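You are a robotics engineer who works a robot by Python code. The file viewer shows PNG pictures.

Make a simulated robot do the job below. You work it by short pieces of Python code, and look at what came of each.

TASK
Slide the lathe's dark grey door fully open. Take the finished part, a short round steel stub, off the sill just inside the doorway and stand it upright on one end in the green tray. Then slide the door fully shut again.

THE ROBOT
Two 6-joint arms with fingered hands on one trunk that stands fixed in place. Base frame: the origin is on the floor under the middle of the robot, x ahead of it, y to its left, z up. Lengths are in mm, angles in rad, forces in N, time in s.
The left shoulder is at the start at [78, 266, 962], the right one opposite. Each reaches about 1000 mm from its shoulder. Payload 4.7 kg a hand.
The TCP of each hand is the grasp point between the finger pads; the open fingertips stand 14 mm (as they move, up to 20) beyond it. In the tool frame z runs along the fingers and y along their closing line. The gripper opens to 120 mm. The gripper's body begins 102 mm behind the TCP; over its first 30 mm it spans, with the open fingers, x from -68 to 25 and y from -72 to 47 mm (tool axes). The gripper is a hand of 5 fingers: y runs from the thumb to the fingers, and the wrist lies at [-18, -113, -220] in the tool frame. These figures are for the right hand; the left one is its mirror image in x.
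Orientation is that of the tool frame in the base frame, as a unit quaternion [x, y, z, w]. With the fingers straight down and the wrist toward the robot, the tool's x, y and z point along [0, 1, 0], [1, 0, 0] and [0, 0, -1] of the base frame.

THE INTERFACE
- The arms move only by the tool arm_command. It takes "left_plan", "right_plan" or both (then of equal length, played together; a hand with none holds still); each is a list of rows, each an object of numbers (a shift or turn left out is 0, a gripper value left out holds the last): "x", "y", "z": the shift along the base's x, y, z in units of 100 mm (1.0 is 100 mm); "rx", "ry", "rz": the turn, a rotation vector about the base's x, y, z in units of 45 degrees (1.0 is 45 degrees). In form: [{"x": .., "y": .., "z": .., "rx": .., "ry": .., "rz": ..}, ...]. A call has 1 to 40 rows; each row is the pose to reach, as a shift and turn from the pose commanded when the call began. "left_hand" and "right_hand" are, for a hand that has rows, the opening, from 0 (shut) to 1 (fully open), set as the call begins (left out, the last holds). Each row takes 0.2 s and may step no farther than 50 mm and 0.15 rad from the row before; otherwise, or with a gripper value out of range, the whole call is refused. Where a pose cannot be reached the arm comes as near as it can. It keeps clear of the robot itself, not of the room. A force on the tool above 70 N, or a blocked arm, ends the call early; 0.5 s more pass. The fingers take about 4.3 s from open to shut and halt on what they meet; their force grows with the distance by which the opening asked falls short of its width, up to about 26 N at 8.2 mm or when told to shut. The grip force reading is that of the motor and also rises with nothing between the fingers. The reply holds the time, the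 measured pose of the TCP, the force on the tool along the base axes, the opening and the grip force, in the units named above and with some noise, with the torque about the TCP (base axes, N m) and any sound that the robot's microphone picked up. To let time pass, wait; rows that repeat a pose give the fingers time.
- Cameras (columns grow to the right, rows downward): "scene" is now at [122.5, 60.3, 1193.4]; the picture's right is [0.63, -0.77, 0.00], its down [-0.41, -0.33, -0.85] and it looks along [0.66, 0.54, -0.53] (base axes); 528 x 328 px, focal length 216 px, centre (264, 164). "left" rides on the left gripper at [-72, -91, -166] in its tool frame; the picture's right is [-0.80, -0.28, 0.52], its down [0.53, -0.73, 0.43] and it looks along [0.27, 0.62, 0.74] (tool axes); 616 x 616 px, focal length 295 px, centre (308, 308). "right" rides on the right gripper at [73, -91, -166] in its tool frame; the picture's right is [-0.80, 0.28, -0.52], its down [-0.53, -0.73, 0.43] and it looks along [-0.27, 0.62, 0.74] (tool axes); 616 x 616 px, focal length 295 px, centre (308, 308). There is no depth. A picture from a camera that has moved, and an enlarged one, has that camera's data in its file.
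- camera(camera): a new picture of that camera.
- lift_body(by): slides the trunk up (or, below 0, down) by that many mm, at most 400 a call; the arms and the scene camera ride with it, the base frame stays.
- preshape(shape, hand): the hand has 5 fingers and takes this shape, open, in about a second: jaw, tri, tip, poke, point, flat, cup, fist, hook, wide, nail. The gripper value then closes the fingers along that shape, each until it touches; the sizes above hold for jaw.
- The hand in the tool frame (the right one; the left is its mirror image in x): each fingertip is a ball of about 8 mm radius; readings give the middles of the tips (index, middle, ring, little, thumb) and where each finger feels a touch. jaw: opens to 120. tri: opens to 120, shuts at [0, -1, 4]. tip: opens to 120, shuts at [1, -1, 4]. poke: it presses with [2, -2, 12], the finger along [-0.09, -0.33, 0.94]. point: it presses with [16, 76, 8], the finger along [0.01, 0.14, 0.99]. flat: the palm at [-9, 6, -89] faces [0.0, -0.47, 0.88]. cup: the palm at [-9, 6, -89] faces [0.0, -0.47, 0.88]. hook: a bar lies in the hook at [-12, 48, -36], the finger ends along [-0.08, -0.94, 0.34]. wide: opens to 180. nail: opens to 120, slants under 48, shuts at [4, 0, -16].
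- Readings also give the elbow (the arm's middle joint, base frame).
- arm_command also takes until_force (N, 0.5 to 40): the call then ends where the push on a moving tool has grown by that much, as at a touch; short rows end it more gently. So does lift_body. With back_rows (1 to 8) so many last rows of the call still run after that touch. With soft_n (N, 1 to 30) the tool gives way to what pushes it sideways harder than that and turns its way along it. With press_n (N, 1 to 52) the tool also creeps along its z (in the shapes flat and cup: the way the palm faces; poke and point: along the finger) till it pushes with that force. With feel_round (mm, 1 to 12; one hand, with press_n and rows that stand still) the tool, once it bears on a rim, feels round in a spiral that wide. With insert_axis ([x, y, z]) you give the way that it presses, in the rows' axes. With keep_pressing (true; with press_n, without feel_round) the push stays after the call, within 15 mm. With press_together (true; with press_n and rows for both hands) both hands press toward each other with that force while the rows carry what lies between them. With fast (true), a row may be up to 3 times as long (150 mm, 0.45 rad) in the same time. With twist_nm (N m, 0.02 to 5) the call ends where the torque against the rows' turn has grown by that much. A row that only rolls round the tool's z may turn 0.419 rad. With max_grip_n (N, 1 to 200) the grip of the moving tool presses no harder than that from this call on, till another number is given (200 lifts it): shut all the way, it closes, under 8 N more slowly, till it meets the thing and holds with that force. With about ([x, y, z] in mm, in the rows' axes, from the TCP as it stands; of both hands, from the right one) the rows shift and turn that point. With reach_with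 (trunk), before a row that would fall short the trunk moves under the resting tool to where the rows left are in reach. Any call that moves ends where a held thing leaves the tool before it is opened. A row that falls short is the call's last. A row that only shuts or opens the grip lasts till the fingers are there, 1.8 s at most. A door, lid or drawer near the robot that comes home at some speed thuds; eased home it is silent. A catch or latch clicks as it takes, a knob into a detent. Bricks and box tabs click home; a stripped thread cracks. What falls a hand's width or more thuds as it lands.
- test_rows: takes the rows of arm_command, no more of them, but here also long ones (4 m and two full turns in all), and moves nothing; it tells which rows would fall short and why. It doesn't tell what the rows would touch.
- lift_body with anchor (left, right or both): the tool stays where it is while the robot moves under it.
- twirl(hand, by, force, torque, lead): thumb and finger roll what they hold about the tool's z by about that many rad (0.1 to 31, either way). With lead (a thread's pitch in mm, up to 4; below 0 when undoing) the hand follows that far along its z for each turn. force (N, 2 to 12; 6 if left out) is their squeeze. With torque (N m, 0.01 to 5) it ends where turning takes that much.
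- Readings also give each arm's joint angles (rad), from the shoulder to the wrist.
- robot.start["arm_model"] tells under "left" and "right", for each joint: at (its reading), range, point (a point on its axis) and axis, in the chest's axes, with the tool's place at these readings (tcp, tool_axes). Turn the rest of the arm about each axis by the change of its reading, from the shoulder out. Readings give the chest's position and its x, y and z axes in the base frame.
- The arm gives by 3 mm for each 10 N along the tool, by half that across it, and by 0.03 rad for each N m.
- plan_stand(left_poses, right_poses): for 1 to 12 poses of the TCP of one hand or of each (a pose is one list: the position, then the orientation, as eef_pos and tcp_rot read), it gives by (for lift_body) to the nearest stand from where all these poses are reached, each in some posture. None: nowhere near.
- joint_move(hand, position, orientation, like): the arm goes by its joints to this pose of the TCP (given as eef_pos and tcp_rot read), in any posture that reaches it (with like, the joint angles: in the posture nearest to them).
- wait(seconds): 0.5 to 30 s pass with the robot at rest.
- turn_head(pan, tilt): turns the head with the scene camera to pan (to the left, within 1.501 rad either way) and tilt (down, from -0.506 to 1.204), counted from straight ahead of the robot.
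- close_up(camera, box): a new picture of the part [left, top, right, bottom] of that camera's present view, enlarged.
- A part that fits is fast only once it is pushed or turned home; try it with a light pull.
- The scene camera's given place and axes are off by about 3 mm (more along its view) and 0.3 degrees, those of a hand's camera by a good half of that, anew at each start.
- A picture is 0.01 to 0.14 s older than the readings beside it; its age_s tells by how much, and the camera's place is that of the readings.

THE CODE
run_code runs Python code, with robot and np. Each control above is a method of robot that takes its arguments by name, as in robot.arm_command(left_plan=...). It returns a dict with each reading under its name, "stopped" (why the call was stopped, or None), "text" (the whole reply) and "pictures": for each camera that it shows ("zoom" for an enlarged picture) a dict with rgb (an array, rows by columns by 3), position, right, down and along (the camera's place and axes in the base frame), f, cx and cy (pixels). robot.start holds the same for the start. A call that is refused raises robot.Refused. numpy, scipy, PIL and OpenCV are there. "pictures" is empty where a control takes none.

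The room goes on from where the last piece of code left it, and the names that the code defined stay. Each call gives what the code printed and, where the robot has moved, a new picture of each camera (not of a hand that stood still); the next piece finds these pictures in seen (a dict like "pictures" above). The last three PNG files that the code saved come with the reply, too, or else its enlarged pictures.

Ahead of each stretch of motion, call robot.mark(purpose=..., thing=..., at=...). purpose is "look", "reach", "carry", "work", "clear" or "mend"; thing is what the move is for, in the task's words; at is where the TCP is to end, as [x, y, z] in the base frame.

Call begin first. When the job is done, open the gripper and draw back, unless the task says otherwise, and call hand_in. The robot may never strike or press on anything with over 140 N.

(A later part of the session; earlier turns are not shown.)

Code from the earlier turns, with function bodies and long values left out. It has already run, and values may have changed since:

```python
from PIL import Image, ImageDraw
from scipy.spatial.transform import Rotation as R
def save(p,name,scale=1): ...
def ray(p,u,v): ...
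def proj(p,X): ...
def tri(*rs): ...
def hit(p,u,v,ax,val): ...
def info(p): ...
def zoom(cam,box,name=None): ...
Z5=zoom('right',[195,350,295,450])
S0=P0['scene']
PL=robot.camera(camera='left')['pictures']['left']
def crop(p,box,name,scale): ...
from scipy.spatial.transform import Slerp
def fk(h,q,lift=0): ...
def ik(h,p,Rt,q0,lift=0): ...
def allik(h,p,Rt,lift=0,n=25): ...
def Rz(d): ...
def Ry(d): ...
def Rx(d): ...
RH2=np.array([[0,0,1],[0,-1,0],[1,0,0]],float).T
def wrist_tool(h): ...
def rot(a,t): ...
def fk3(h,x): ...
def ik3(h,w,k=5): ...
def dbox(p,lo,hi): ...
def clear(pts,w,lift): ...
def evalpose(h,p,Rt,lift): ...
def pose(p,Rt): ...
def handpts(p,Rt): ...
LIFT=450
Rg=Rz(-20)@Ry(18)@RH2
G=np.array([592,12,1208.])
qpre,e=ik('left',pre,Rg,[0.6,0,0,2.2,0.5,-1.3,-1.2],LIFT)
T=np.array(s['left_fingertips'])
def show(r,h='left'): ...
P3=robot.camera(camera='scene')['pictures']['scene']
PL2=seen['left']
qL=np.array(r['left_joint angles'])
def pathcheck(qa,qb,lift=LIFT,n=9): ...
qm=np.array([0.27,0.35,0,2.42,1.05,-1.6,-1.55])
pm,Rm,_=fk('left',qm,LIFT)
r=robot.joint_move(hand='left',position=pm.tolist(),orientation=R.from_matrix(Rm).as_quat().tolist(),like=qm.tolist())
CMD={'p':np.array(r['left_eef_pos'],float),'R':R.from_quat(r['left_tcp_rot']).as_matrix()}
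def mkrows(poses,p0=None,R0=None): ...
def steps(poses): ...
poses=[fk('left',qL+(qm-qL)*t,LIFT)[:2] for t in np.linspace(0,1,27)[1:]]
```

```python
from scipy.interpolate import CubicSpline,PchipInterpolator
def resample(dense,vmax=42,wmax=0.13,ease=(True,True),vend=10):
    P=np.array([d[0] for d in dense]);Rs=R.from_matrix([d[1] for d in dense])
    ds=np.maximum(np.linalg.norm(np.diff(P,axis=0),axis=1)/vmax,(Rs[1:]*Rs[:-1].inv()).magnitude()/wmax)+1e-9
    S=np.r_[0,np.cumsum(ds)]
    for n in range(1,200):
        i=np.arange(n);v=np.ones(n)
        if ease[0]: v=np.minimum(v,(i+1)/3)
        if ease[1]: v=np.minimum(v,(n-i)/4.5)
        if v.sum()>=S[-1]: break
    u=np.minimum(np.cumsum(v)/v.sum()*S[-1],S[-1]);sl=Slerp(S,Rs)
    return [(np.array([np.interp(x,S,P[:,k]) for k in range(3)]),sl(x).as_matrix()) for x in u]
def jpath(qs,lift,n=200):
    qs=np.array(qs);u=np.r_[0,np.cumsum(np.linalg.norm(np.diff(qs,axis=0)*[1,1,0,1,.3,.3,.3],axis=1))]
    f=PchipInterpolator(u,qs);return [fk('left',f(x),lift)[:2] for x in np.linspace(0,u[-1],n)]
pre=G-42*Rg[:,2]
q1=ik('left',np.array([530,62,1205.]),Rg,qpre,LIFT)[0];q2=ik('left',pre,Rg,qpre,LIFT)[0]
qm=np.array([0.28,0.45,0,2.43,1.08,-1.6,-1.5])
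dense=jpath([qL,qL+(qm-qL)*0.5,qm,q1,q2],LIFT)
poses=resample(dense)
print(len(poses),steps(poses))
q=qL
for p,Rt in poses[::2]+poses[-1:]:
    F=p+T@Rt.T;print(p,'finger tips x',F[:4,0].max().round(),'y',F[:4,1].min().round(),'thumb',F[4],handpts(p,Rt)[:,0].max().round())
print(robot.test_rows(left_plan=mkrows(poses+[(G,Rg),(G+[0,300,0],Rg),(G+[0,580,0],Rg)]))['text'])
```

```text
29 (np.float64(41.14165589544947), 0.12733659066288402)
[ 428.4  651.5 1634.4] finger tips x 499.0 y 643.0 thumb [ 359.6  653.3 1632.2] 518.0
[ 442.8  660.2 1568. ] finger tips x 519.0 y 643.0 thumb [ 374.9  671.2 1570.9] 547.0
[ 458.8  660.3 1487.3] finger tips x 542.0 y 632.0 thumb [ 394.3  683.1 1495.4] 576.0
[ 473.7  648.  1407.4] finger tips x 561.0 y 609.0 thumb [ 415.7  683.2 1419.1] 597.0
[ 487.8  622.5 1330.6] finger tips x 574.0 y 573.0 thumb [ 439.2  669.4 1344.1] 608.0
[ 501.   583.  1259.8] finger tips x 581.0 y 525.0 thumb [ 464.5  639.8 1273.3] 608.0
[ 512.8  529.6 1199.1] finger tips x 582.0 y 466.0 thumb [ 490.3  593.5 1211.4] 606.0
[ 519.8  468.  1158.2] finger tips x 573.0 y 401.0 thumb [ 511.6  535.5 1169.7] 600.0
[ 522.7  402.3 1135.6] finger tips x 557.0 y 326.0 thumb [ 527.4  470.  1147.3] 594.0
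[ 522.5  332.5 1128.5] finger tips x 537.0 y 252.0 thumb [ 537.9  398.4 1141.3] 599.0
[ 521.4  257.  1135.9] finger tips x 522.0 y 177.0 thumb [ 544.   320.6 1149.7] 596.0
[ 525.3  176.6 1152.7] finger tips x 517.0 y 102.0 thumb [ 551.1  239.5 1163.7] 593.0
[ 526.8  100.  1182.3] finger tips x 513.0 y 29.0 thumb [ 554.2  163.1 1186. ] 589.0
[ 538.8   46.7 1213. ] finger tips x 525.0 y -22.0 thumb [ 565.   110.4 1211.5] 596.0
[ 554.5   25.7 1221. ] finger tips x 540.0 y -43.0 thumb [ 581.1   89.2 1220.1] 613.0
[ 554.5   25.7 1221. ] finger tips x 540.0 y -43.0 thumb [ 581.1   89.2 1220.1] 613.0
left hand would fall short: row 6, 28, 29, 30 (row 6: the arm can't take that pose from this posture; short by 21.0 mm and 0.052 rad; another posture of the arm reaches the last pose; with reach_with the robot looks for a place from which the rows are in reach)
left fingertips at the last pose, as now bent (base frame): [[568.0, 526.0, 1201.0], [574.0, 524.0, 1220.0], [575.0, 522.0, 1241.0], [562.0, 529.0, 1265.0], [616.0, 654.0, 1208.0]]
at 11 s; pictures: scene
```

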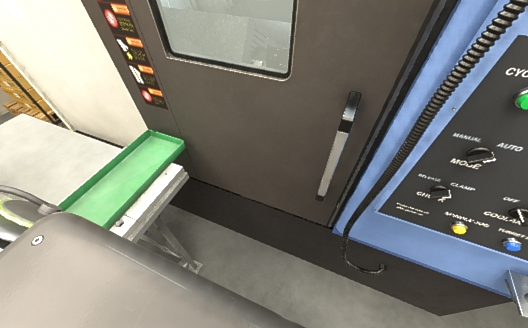

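```python
qm0=np.array([0.27,0.35,0,2.42,1.05,-1.6,-1.55])
base=[fk('left',qL+(qm0-qL)*t,LIFT)[:2] for t in np.linspace(0,1,27)[1:]]
for yaw,pitch in ((-20,18),(-23,18),(-26,18),(-30,18),(-23,28)):
    Rt=Rz(yaw)@Ry(pitch)@RH2
    q=ik('left',G,Rt,qpre,LIFT)[0]
    print(yaw,pitch,np.round(q,2).tolist(),robot.test_rows(left_plan=mkrows(base+[(np.array([535,62,1205.]),Rt),(G,Rt)]))['text'].split('\n')[0])
    print('    -15:',robot.test_rows(left_plan=mkrows(base+[(np.array([535,62,1205.]),Rt),(G-[0,15,0],Rt)]))['text'].split('\n')[0])
```

```text
-20 18 [0.37, -0.17, 0.0, 2.27, 0.76, -1.56, -1.85] left hand would fall short: row 28 (row 28: the arm would meet the robot's body; short by 28.0 mm and 0.0 rad; the last pose is in reach with the trunk moved by -50.0 mm; with reach_with the robot looks for a place from which the rows are in reach)
    -15: left hand would fall short: row 28 (row 28: the arm would meet the robot's body; short by 51.0 mm and 0.0 rad; the last pose is in reach with the trunk moved by -100.0 mm; with reach_with the robot looks for a place from which the rows are in reach)
-23 18 [0.39, -0.13, 0.0, 2.25, 0.83, -1.55, -1.84] every row is in reach
    -15: left hand would fall short: row 28 (row 28: the arm would meet the robot's body; short by 27.0 mm and 0.0 rad; the last pose is in reach with the trunk moved by -50.0 mm; with reach_with the robot looks for a place from which the rows are in reach)
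-26 18 [0.4, -0.09, 0.0, 2.22, 0.91, -1.54, -1.85] every row is in reach
    -15: every row is in reach
-30 18 [0.42, -0.04, 0.0, 2.18, 1.0, -1.54, -1.86] every row is in reach
    -15: every row is in reach
-23 28 [0.49, -0.1, 0.0, 2.23, 0.81, -1.7, -1.65] every row is in reach
    -15: every row is in reach
at 11 s; pictures: scene
```

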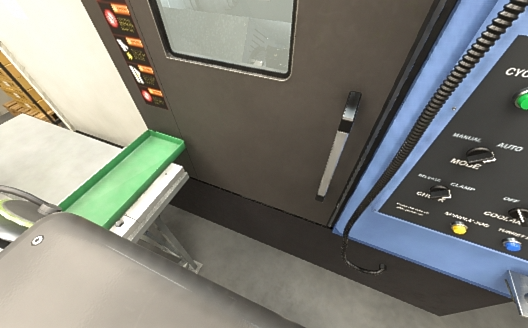

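```python
print('block back',hit(Z5,390/2,602/2,2,989.5),'block front',hit(Z5,335/2,738/2,2,989.5),'bar back',hit(Z5,400/2,620/2,2,989.5),'bar front',hit(Z5,420/2,762/2,2,989.5))
T26=np.array([[-7,21,5],[13,21,5],[33,22,0],[51,23,-16],[0,-23,4.]])
for yaw,pitch,z in ((-20,30,1230),(-22,26,1228),(-21,28,1228),(-23,24,1225)):
    Rt=Rz(yaw)@Ry(pitch)@RH2;g=np.array([586,13.,z])
    q=ik('left',g,Rt,qpre,LIFT)[0];qq=ik('left',g-45*Rt[:,2],Rt,qpre,LIFT)[0]
    print(yaw,pitch,np.round(q,2).tolist(),np.round(qq,2).tolist(),(g+T26@Rt.T)[:,0])
    for dy in (5,15):
        print('   ',dy,robot.test_rows(left_plan=mkrows(base+[(np.array([540,62,1215.]),Rt),(g-40*Rt[:,2],Rt),(g-[0,dy,0],Rt)]))['text'].split('\n')[0])
    C=[];Q=[]
    for y in range(13,600,25):
        q,e=ik('left',np.array([586,y,z]),Rt,q,LIFT);pts=fk('left',q,LIFT)[2];Q.append(q);C.append(clear([pts[i]-[0,0,LIFT] for i in(1,3,4)],pts[5],LIFT))
    print('   ',np.min(C,0),np.round(np.min(Q,0),2).tolist(),np.round(np.max(Q,0),2).tolist())
```

```text
block back [595.2  28.7 989.5] block front [573.6  27.1 989.5] bar back [593.4  26.  989.5] bar front [576.   13.6 989.5]
-20 30 [0.54, -0.12, 0.0, 2.28, 0.74, -1.78, -1.54] [0.56, -0.09, 0.0, 2.41, 0.79, -1.87, -1.42] [579.6 589.  594.  589.1 597.1]
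    5 every row is in reach
    15 every row is in reach
    [147.3 196.1 123. ] [0.11, -0.12, 0.0, 1.39, 0.74, -1.78, -2.56] [0.54, 1.37, 0.0, 2.3, 2.45, -0.94, -1.39]
-22 26 [0.5, -0.11, 0.0, 2.28, 0.79, -1.71, -1.62] [0.51, -0.07, 0.0, 2.41, 0.84, -1.79, -1.5] [579.5 587.6 591.2 584.8 597.9]
    5 every row is in reach
    15 every row is in reach
    [140.4 197.8 124.7] [0.09, -0.11, 0.0, 1.36, 0.79, -1.71, -2.66] [0.5, 1.34, 0.0, 2.3, 2.49, -0.92, -1.48]
-21 28 [0.52, -0.12, 0.0, 2.28, 0.77, -1.75, -1.59] [0.53, -0.08, 0.0, 2.41, 0.81, -1.83, -1.46] [579.5 588.3 592.6 586.9 597.5]
    5 every row is in reach
    15 every row is in reach
    [143.3 197.1 123.4] [0.1, -0.12, 0.0, 1.38, 0.77, -1.75, -2.61] [0.52, 1.35, 0.0, 2.3, 2.47, -0.93, -1.44]
-23 24 [0.48, -0.1, 0.0, 2.27, 0.82, -1.68, -1.67] [0.48, -0.07, 0.0, 2.41, 0.86, -1.75, -1.55] [579.4 586.9 589.8 582.7 598.4]
    5 every row is in reach
    15 every row is in reach
    [136.4 198.2 125.4] [0.09, -0.1, 0.0, 1.34, 0.82, -1.68, -2.7] [0.48, 1.33, 0.0, 2.29, 2.51, -0.91, -1.54]
at 11 s; pictures: scene
```

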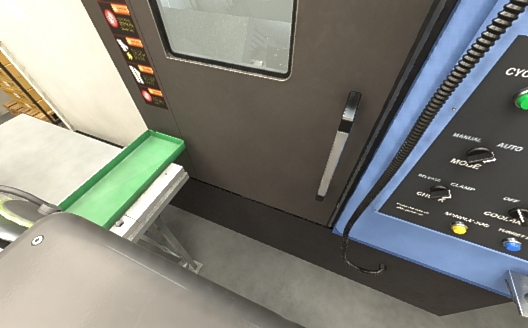

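```python
Rg=Rz(-18)@Ry(28)@RH2;G=np.array([582,13.5,1230.])
print((G+T26@Rg.T))
pre=G-30*Rg[:,2]
q1=ik('left',np.array([535,64,1215.]),Rg,qpre,LIFT)[0];q2=ik('left',pre,Rg,qpre,LIFT)[0]
print(np.round(q1,2).tolist(),np.round(q2,2).tolist())
qm=np.array([0.36,0.5,0,2.44,1.1,-1.65,-1.35])
dense=jpath([qL,qL+(qm-qL)*0.5,qm,q1,q2],LIFT)
for vmax in (40,42,44,46):
    poses=resample(dense,vmax=vmax,wmax=0.14)
    print(vmax,len(poses),steps(poses),robot.test_rows(left_plan=mkrows(poses+[(G-[0,8,0],Rg),(G+[0,300,0],Rg),(G+[0,580,0],Rg)]))['text'].split('\n')[0])
for p,Rt in poses[::2]+poses[-1:]:
    F=p+T@Rt.T;print(p,'finger tips x',F[:4,0].max().round(),'y',F[:4,1].min().round(),'thumb',F[4],handpts(p,Rt)[:,0].max().round())
pathcheck(qL,qm)
```

```text
[[ 576.6   -6.8 1221.5]
 [ 585.5   -9.7 1239.1]
 [ 589.9  -12.2 1259.1]
 [ 584.2  -11.4 1282.5]
 [ 592.5   34.3 1228.1]]
[0.41, -0.01, 0.0, 2.46, 0.84, -1.76, -1.48] [0.52, -0.15, 0.0, 2.4, 0.71, -1.84, -1.51]
40 29 (np.float64(39.17620598543337), 0.1370961864637084) left hand would fall short: row 6, 30 (row 6: the arm can't take that pose from this posture; short by 27.0 mm and 0.07 rad; another posture of the arm reaches the last pose; with reach_with the robot looks for a place from which the rows are in reach)
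42 28 (np.float64(41.195238514778325), 0.137309592803262) left hand would fall short: row 6, 29 (row 6: the arm can't take that pose from this posture; short by 31.0 mm and 0.087 rad; another posture of the arm reaches the last pose; with reach_with the robot looks for a place from which the rows are in reach)
44 27 (np.float64(43.46221424350892), 0.13828120857472712) left hand would fall short: row 28 (row 28: the arm would meet the robot's body; short by 16.0 mm and 0.0 rad; another posture of the arm reaches the last pose; with reach_with the robot looks for a place from which the rows are in reach)
46 27 (np.float64(44.12737766016968), 0.13429827531481914) left hand would fall short: row 6, 28 (row 6: the arm can't take that pose from this posture; short by 33.0 mm and 0.087 rad; another posture of the arm reaches the last pose; with reach_with the robot looks for a place from which the rows are in reach)
[ 428.5  651.4 1633.4] finger tips x 499.0 y 643.0 thumb [ 359.7  653.4 1631.2] 518.0
[ 443.3  658.8 1561.8] finger tips x 520.0 y 641.0 thumb [ 375.5  670.6 1565.2] 548.0
[ 460.3  654.9 1475.3] finger tips x 544.0 y 625.0 thumb [ 396.7  679.7 1484.2] 579.0
[ 476.8  636.1 1390.8] finger tips x 564.0 y 594.0 thumb [ 420.9  674.2 1403.3] 600.0
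[ 493.1  601.  1311.6] finger tips x 578.0 y 548.0 thumb [ 448.3  651.5 1325.5] 610.0
[ 508.6  549.7 1242.8] finger tips x 585.0 y 489.0 thumb [ 477.8  609.9 1256.2] 608.0
[ 520.   487.9 1194.5] finger tips x 582.0 y 423.0 thumb [ 504.1  553.8 1206.9] 608.0
[ 525.7  421.8 1168.1] finger tips x 569.0 y 349.0 thumb [ 523.9  489.5 1180.3] 598.0
[ 527.1  351.4 1157.8] finger tips x 550.0 y 272.0 thumb [ 537.5  418.3 1170.8] 601.0
[ 526.2  273.8 1161.8] finger tips x 531.0 y 193.0 thumb [ 545.4  338.4 1175.7] 600.0
[ 531.4  186.6 1173. ] finger tips x 529.0 y 110.0 thumb [ 554.   250.8 1183.4] 600.0
[ 533.8  101.9 1196.8] finger tips x 528.0 y 29.0 thumb [ 558.   166.3 1198.9] 600.0
[ 543.9   43.1 1228.6] finger tips x 537.0 y -27.0 thumb [ 568.   107.7 1226.6] 609.0
[ 556.8   21.7 1244.1] finger tips x 550.0 y -49.0 thumb [ 581.    86.2 1242.7] 622.0
[ 556.8   21.7 1244.1] finger tips x 550.0 y -49.0 thumb [ 581.    86.2 1242.7] 622.0
0.0 [ 425.4  648.8 1647.6] maxx 512.0 minz 1634.0 miny 576.0 [  50.   597.7 1683.6] [531. 338. 355.]
0.12 [ 450.7  658.9 1524.4] maxx 563.0 minz 1499.0 miny 599.0 [  83.3  646.7 1611.2] [522. 277. 385.]
0.25 [ 472.8  642.2 1411.4] maxx 596.0 minz 1378.0 miny 559.0 [ 117.4  677.3 1529.6] [491. 229. 403.]
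0.38 [ 492.7  602.  1313.4] maxx 610.0 minz 1277.0 miny 498.0 [ 150.7  688.1 1442.9] [440. 195. 410.]
0.5 [ 510.6  541.5 1234.4] maxx 609.0 minz 1197.0 miny 427.0 [ 181.7  678.6 1355.2] [358. 178. 404.]
0.62 [ 525.2  464.8 1178.3] maxx 609.0 minz 1141.0 miny 354.0 [ 208.8  649.3 1270.6] [274. 176. 386.]
0.75 [ 534.6  377.9 1148.5] maxx 604.0 minz 1109.0 miny 270.0 [ 230.9  601.5 1193.3] [196. 190. 358.]
0.88 [ 536.5  288.6 1146.3] maxx 611.0 minz 1103.0 miny 185.0 [ 246.9  537.5 1127. ] [142. 216. 320.]
1.0 [ 529.4  206.3 1170.7] maxx 599.0 minz 1124.0 miny 102.0 [ 256.1  460.5 1074.9] [153. 253. 274.]
angle to grasp [14.1  6.1  2.1]
at 11 s; pictures: scene
```

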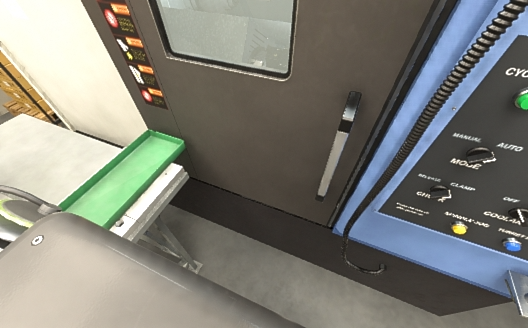

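```python
Rg=Rz(-20)@Ry(28)@RH2;G=np.array([582,13.5,1230.]);pre=G-28*Rg[:,2]
q1=ik('left',np.array([535,66,1217.]),Rg,qpre,LIFT)[0];q2=ik('left',pre,Rg,qpre,LIFT)[0]
qh=qL+(qm-qL)*0.5
ph,Rh,_=fk('left',qh,LIFT)
def sync(r):
    CMD['p']=np.array(r['left_eef_pos'],float);CMD['R']=R.from_quat(r['left_tcp_rot']).as_matrix()
def go(poses,test=True,**kw):
    rows=mkrows(poses)
    if test:
        t=robot.test_rows(left_plan=rows)['text'].split('\n')[0]
        if not t.startswith('every row'): raise RuntimeError(t)
    r=robot.arm_command(left_plan=rows,**kw)
    if r['stopped']: sync(r)
    else: CMD['p']=np.array(poses[-1][0],float);CMD['R']=poses[-1][1]
    return r
robot.mark(purpose='reach',thing="handle of the lathe's door",at=G.tolist())
r=robot.joint_move(hand='left',position=ph.tolist(),orientation=R.from_matrix(Rh).as_quat().tolist(),like=qh.tolist())
print(ph,np.round(qh,2).tolist());show(r);sync(r)
assert not r['stopped'] and np.abs(np.array(r['left_joint angles'])-qh).max()<0.2
poses=resample(jpath([qh,qm,q1,q2],LIFT),vmax=42,wmax=0.13)
r=go(poses,left_hand=0.65);print(pre);show(r)
```

```text
[ 510.6  541.5 1234.4] [0.37, 1.38, 0.0, 1.85, 1.67, -1.56, -0.74]
stopped None t 15.9
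  eef_pos [510.8, 541.4, 1233.9]
  tcp_rot [0.967, 0.213, 0.046, -0.135]
  contact_force [-0.1, 0.5, 0.7]
  ft_torque [0.03, 0.01, 0.02]
  grip_width 119.7
  gripper_force 0.1
  joint angles [0.365, 1.393, 0.0, 1.871, 1.682, -1.552, -0.726]
  elbow [177.5, 678.8, 1362.0]
  chest [4.0, 4.1, 1410.2]
[ 558.8   22.  1243.1]
stopped None t 20.6
  eef_pos [558.6, 22.0, 1243.4]
  tcp_rot [0.845, -0.152, 0.504, 0.09]
  contact_force [0.4, 0.0, -0.4]
  ft_torque [0.01, 0.0, 0.0]
  grip_width 80.1
  gripper_force 0.1
  joint angles [0.534, -0.115, 0.0, 2.391, 0.771, -1.836, -1.492]
  elbow [304.7, 195.7, 1056.8]
 * left joints allow a turn about the tool's z of [0.175, -0.349]
  chest [5.2, 1.8, 1410.2]
at 21 s; pictures: scene, left
```

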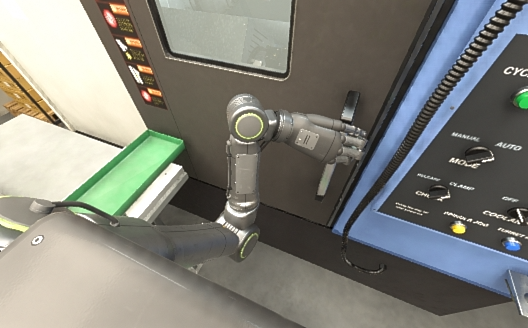

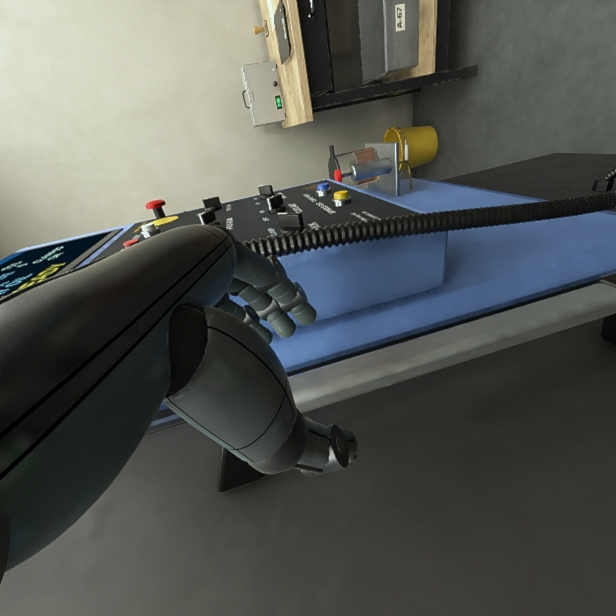

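```python
def overlay(p,lines,name,scale=2,gamma=1.0):
    a=(255*(np.asarray(p['rgb'])/255.)**gamma).astype(np.uint8)
    im=Image.fromarray(a);im=im.resize((int(im.width*scale),int(im.height*scale)),Image.LANCZOS);d=ImageDraw.Draw(im)
    for L,c in lines: d.line([tuple(proj(p,X)*scale) for X in L],fill=c,width=1)
    im.save(name)
overlay(seen['left'],[([[x,y,990],[x,y,1273]],c) for x,y,c in((575,1,'red'),(575,26,'yellow'),(593,26,'cyan'))],'o.png',2,0.7)
```

```text
at 21 s; pictures: o.png
```

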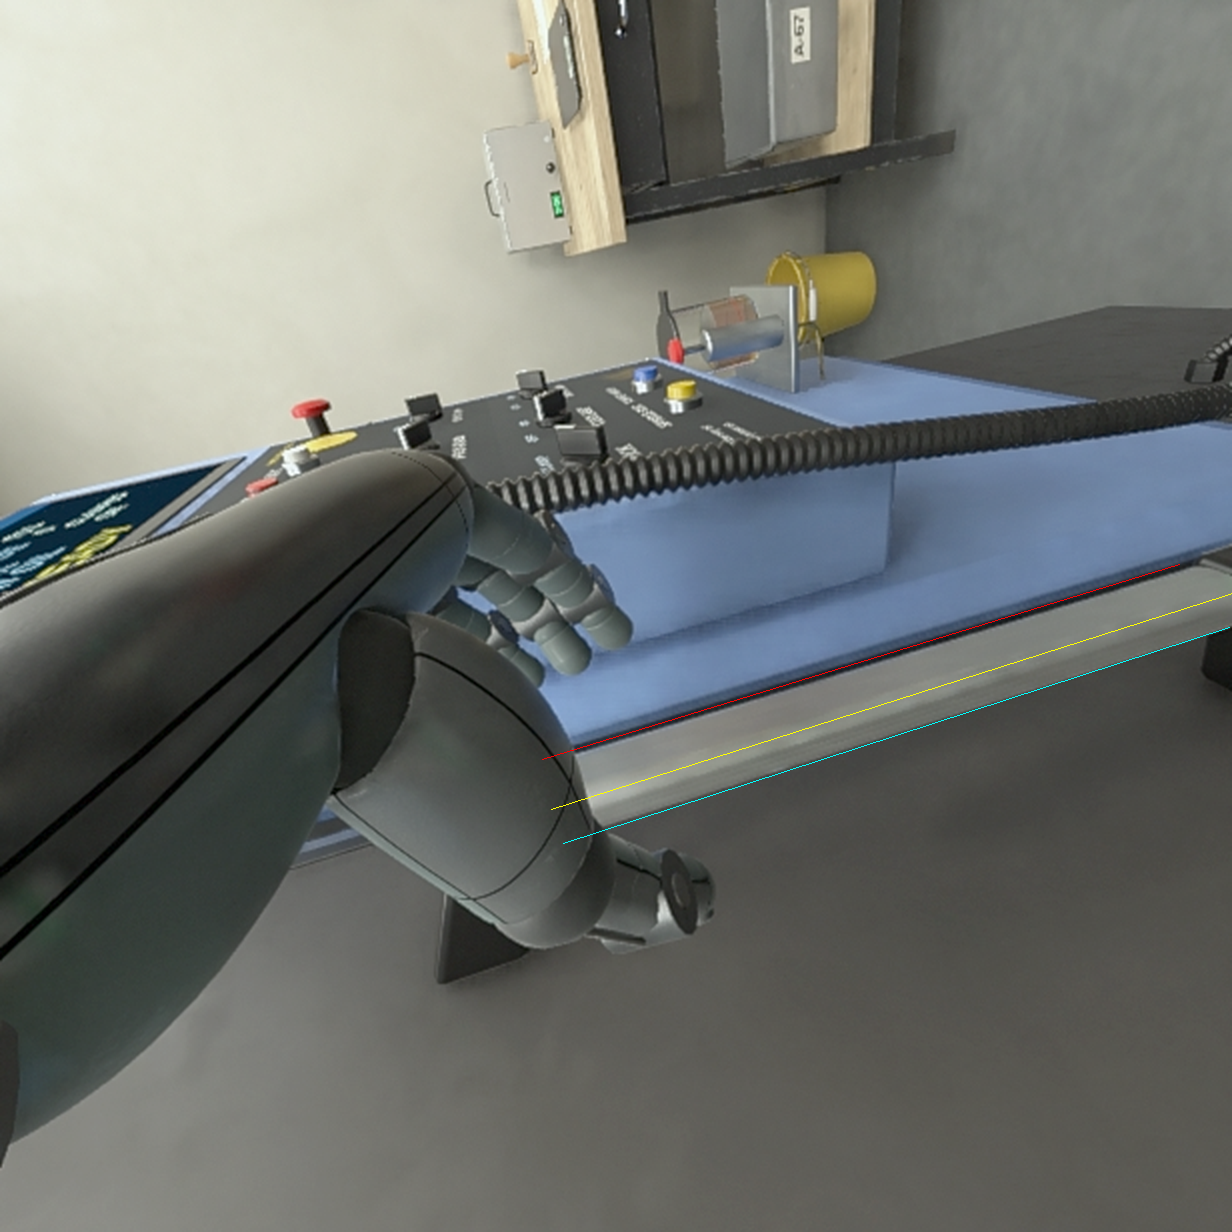

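```python
G=np.array([583,13.5,1230.])
def line(p1,fr,R1=None):
    p0=CMD['p'];R0=CMD['R'];R1=R0 if R1 is None else R1
    sl=Slerp([0,1],R.from_matrix([R0,R1]))
    return [(p0+(np.array(p1)-p0)*f,sl(f).as_matrix()) for f in fr]
r=go(line(G,[.3,.65,.9,1]+[1]*9),left_hand=0.0);show(r)
def tips(r): return np.array(r['left_eef_pos'])+np.array(r['left_fingertips'])@R.from_quat(r['left_tcp_rot']).as_matrix().T
print(tips(r))
```

```text
stopped None t 23.4
  eef_pos [584.1, 12.6, 1230.0]
  tcp_rot [0.845, -0.153, 0.505, 0.087]
  contact_force [-0.4, -3.3, -0.9]
  ft_torque [0.3, 0.06, 0.15]
  grip_width 20.3
  gripper_force 26.1
  joint angles [0.531, -0.131, 0.0, 2.304, 0.74, -1.782, -1.567]
  elbow [307.5, 187.3, 1056.0]
 * left_mean force [-0.15, -1.19, 0.08]
 * left_touch [[-8.2, 14.9, 2.5], [12.2, 10.8, 2.8], [31.2, 9.1, -0.4], [49.7, 11.1, -16.3], [1.0, -15.6, 5.3]]
 * right_mean force [0.06, 0.23, -0.07]
 * left joints allow a turn about the tool's z of [0.349, -0.175]
  chest [5.6, -0.7, 1411.5]
[[ 578.4   -6.3 1221.5]
 [ 588.    -6.9 1238.8]
 [ 593.5   -6.6 1259.2]
 [ 590.    -7.7 1281.3]
 [ 594.3   32.7 1228.6]]
at 23 s; pictures: scene, left
```

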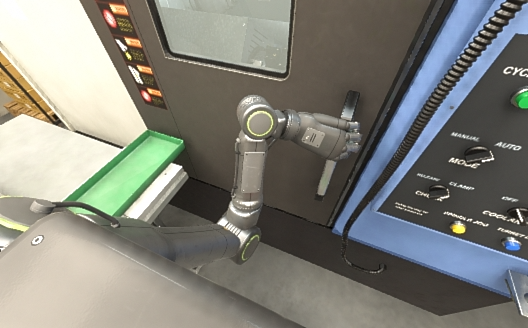

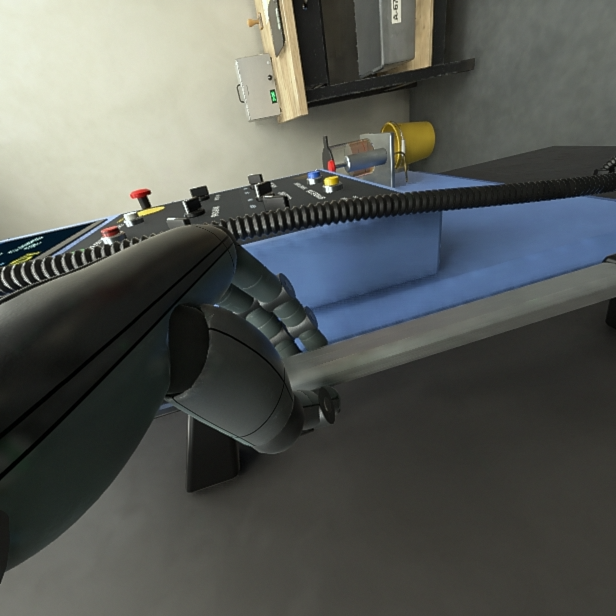

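```python
robot.mark(purpose='work',thing="lathe's door (slide it open)",at=[583,550,1230])
r=go([(G+[0,d,0],Rg) for d in (5,10,15,20,25,30,35,40)],until_force=38);show(r);print(tips(r))
```

```text
stopped None t 25.7
  eef_pos [583.8, 49.0, 1230.0]
  tcp_rot [0.845, -0.155, 0.504, 0.087]
  contact_force [0.7, -12.4, -0.3]
  ft_torque [0.34, -0.01, 0.05]
  grip_width 18.6
  gripper_force 25.5
  joint angles [0.527, 0.03, 0.0, 2.323, 0.876, -1.719, -1.484]
  elbow [316.1, 256.0, 1054.4]
 * left_touch [[-7.9, 16.6, 3.6], [12.8, 12.8, 4.0], [32.2, 11.4, -1.2], [49.7, 14.0, -15.9], [0.3, -13.5, 5.2]]
 * left joints allow a turn about the tool's z of [0.349, -0.698]
  chest [5.5, -0.1, 1410.9]
[[ 578.3   29.6 1221.3]
 [ 586.8   27.6 1239.7]
 [ 593.3   27.9 1258.4]
 [ 587.9   26.6 1281.4]
 [ 593.2   67.3 1228.5]]
at 26 s; pictures: scene, left
```

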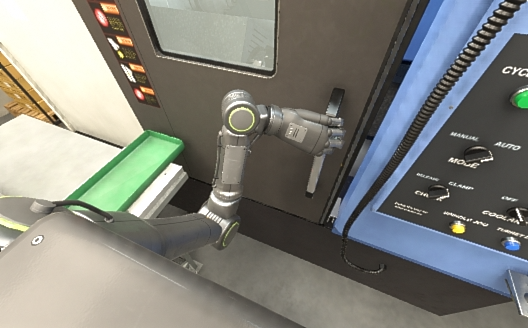

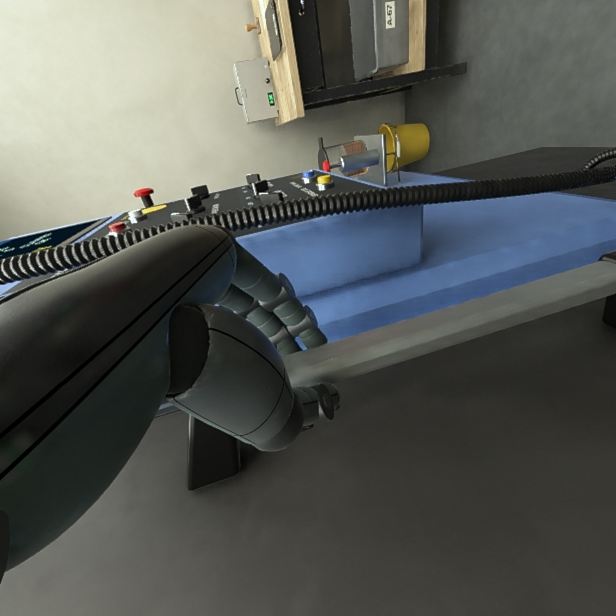

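```python
def ramp(D,v,a):
    for n in range(1,200):
        i=np.arange(n);w=np.minimum(np.minimum((i+1)*a,(n-i)*a),v)
        if w.sum()>=abs(D): return np.cumsum(w)/w.sum()
r=go(line([583,410,1230],ramp(357,16,4)));show(r);print(tips(r))
save(seen['scene'],'s4.png',2.5)
```

```text
stopped None t 31.5
  eef_pos [583.1, 406.1, 1230.8]
  tcp_rot [0.845, -0.155, 0.505, 0.086]
  contact_force [2.8, -10.4, 2.2]
  ft_torque [0.33, 0.04, 0.08]
  grip_width 18.7
  gripper_force 26.3
  joint angles [0.14, 1.258, 0.0, 1.941, 2.129, -0.901, -2.128]
  elbow [137.5, 671.7, 1286.4]
 * left_touch [[-8.3, 17.4, 3.9], [12.6, 14.3, 3.9], [31.8, 11.2, -0.4], [50.8, 14.7, -15.9], [0.1, -12.2, 4.8]]
 * left joints allow a turn about the tool's z of [1.92, -1.222]
  chest [6.1, 0.4, 1409.2]
[[ 577.4  384.5 1221.2]
 [ 587.   383.5 1238.8]
 [ 592.4  384.7 1259.1]
 [ 588.4  384.2 1282.9]
 [ 591.5  423.4 1228.3]]
at 31 s; pictures: scene, left, s4.png
```

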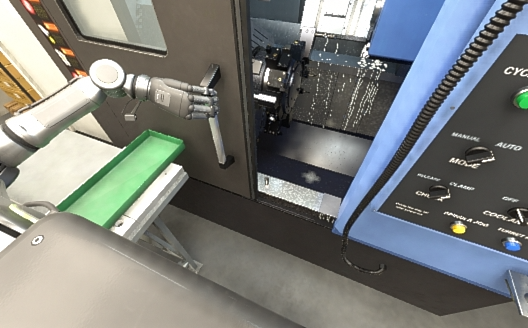

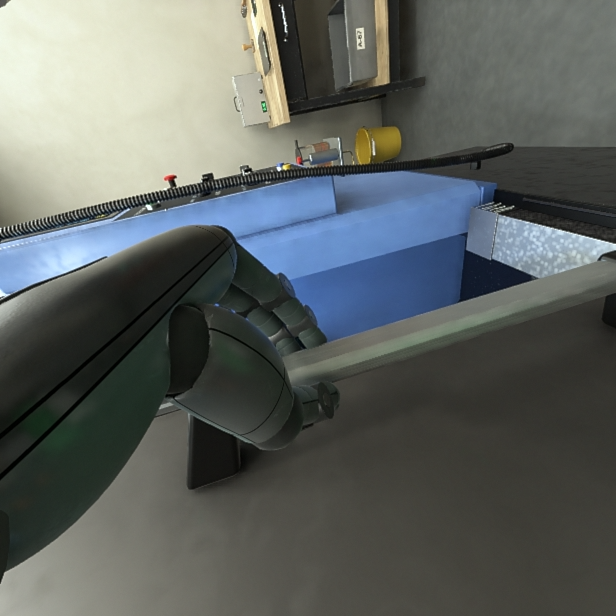

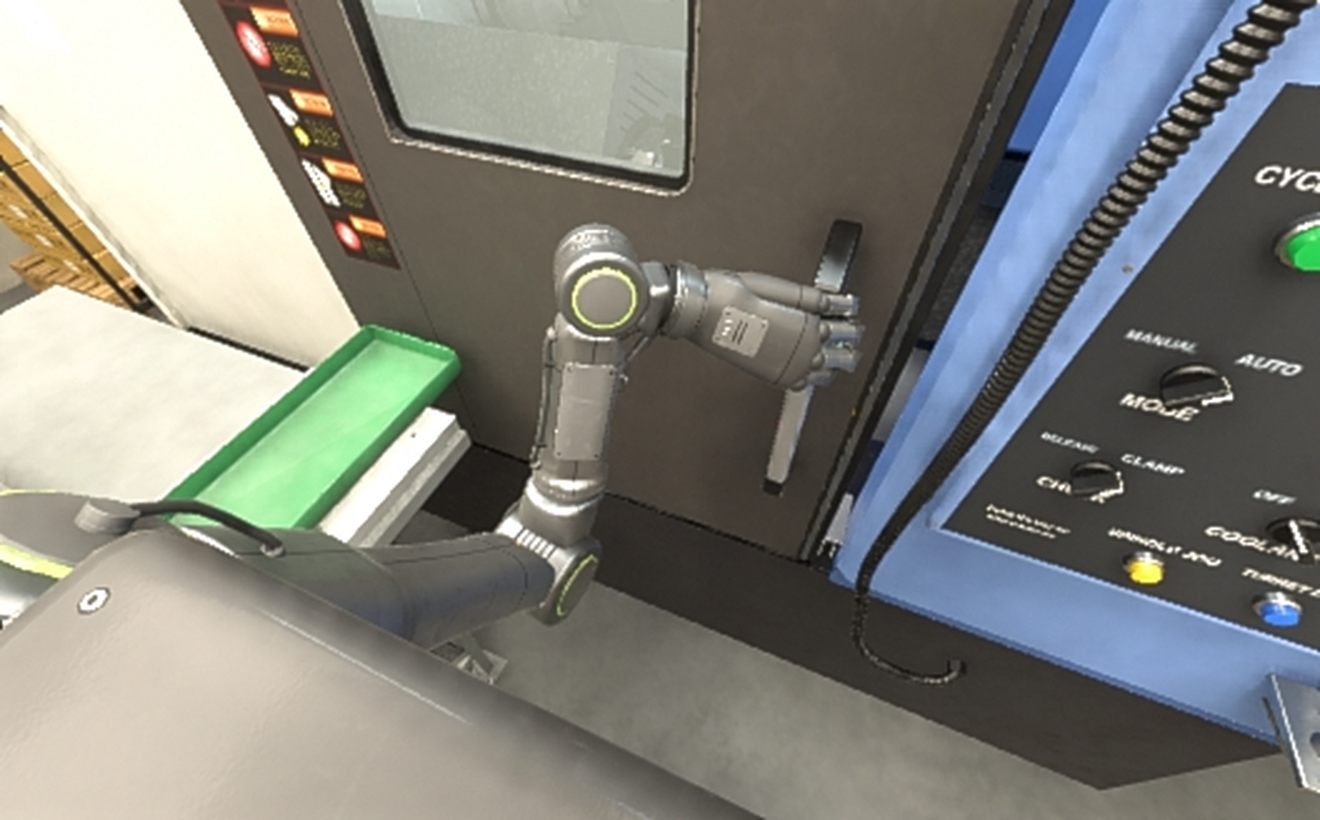

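```python
P4=seen['scene']
Za=zoom('scene',[220,130,370,240]);save(Za,'z1.png',2.3)
Zb=zoom('scene',[130,110,260,200]);save(Zb,'z2.png',2.3)
PR3=robot.camera(camera='right')['pictures']['right'];save(PR3,'z3.png',2)
print('tray corner',tri(ray(PL2,862/2,736/2),ray(S0,1146/5,497/5),ray(PL,736/2,574/2),ray(P3,459/2.5,351/2.5)))
```

```text
tray corner (array([613.9, 609.4, 996.4]), [0.7, 1.7, 3.2, 3.6])
at 31 s; pictures: z1.png, z2.png, z3.png
```

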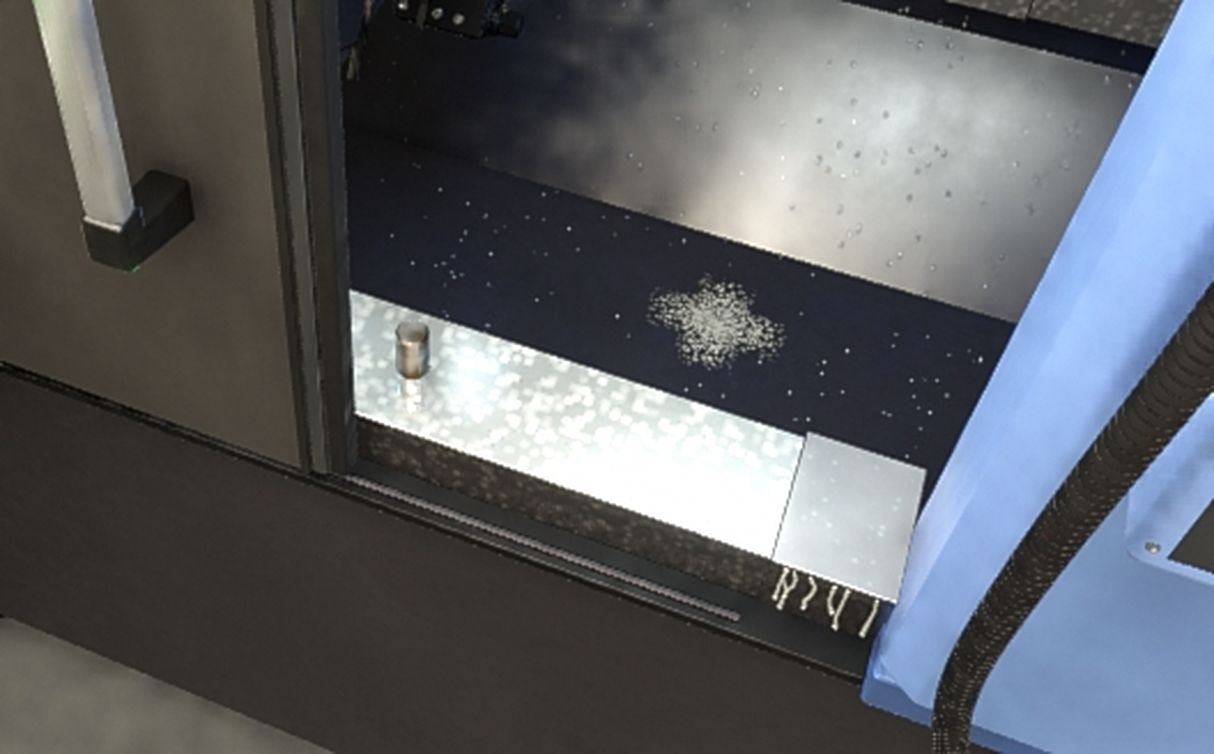

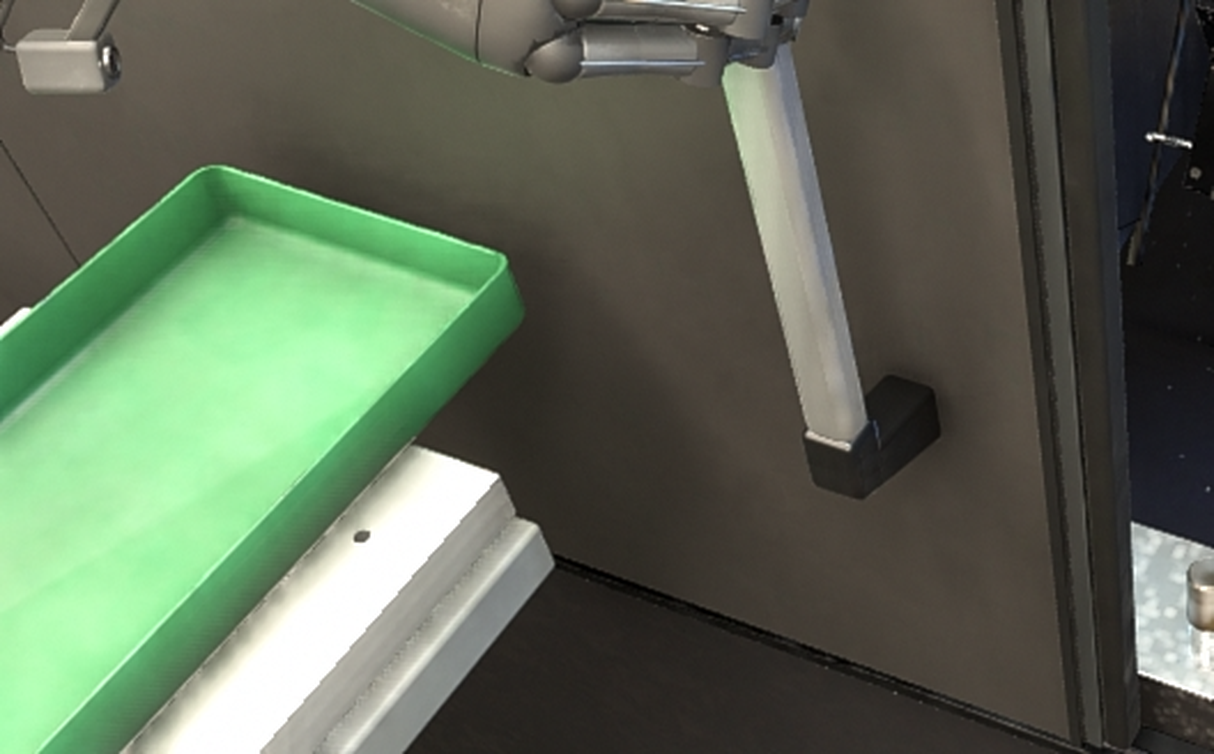

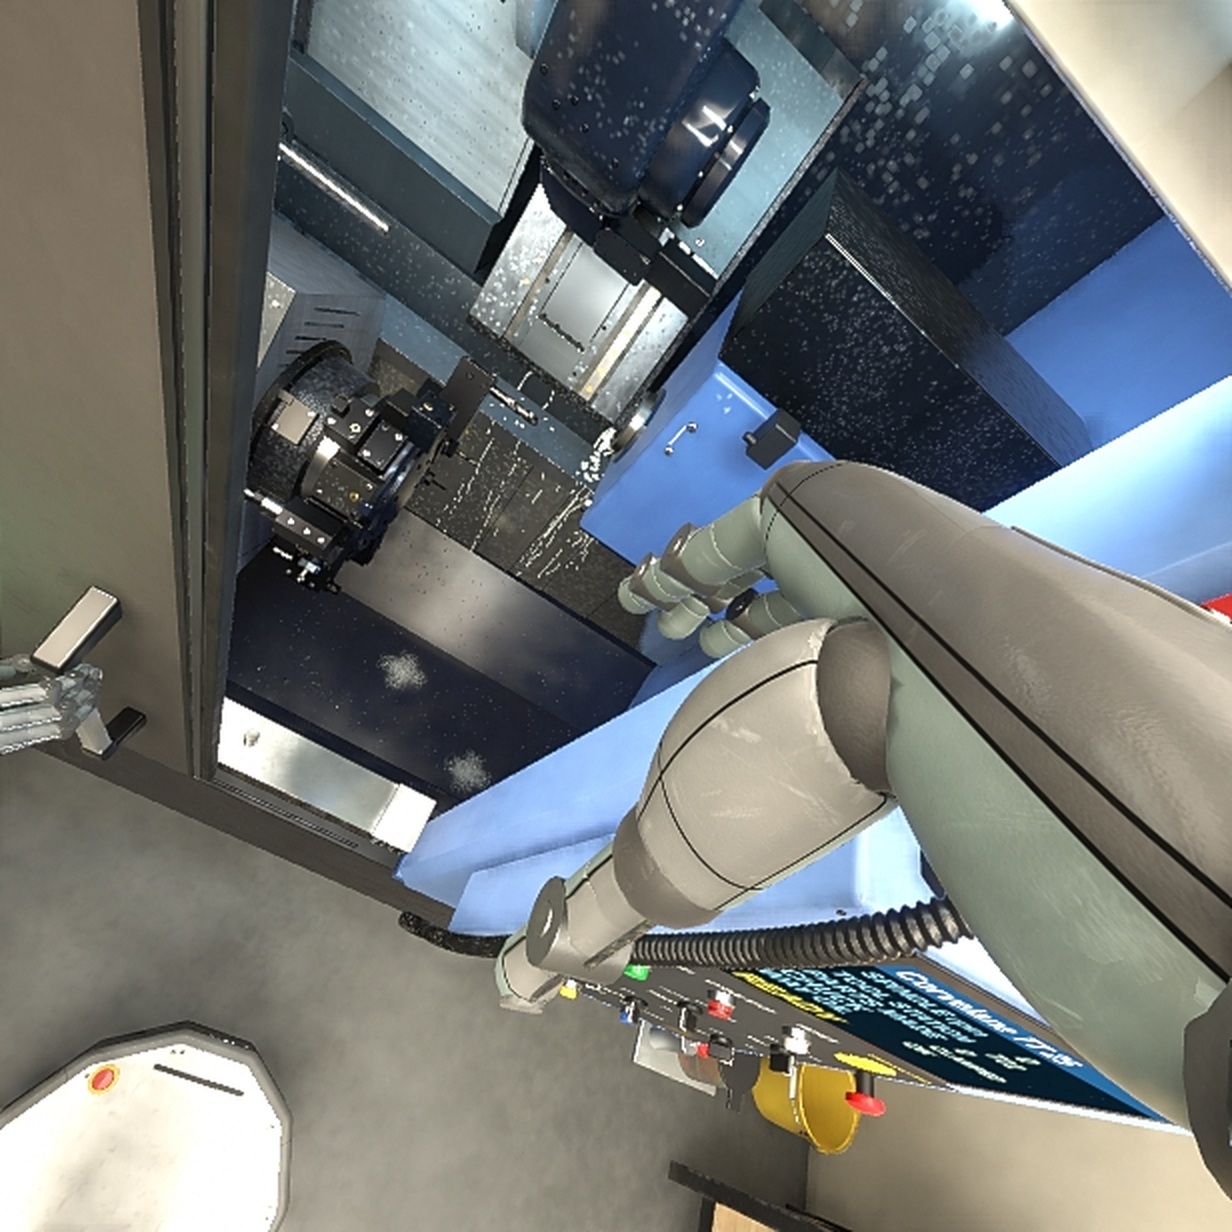

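```python
r=go(line([583,575,1230],np.linspace(0,1,17)[1:]),until_force=15);show(r);print(tips(r))
```

```text
stopped None t 38.7
  eef_pos [584.4, 572.4, 1231.4]
  tcp_rot [0.845, -0.156, 0.504, 0.087]
  contact_force [2.2, -11.7, -0.4]
  ft_torque [0.4, 0.02, 0.13]
  grip_width 18.7
  gripper_force 26.7
  joint angles [0.094, 1.391, 0.0, 1.473, 2.494, -1.199, -2.588]
  elbow [123.8, 684.6, 1337.9]
 * left_touch [[-7.4, 17.5, 4.3], [12.4, 13.8, 3.9], [31.8, 11.3, 0.3], [50.5, 13.8, -15.8], [-0.3, -13.1, 4.5]]
 * left joints allow a turn about the tool's z of [1.047, -0.524]
  chest [5.4, 1.7, 1410.4]
[[ 578.7  550.8 1221.8]
 [ 588.2  549.8 1239.4]
 [ 593.7  551.  1259.7]
 [ 589.7  550.5 1283.5]
 [ 592.8  589.7 1228.9]]
at 39 s; pictures: scene, left
```

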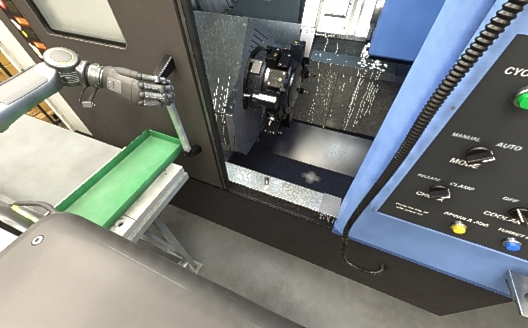

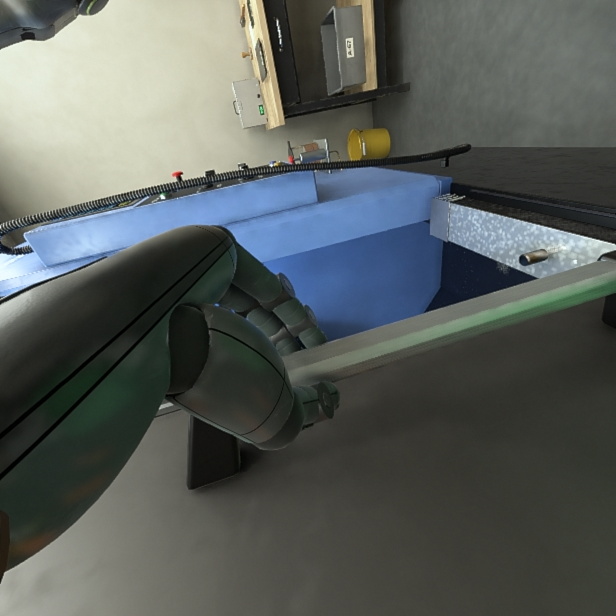

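```python
P5=seen['scene'];PL5=seen['left']
Zb=zoom('scene',[140,120,228,175]);save(Zb,'z1.png',2.3)
PR5=robot.camera(camera='right')['pictures']['right'];save(PR5,'z2.png',2)
save(P5,'z3.png',2.5)
```

```text
at 39 s; pictures: z1.png, z2.png, z3.png
```

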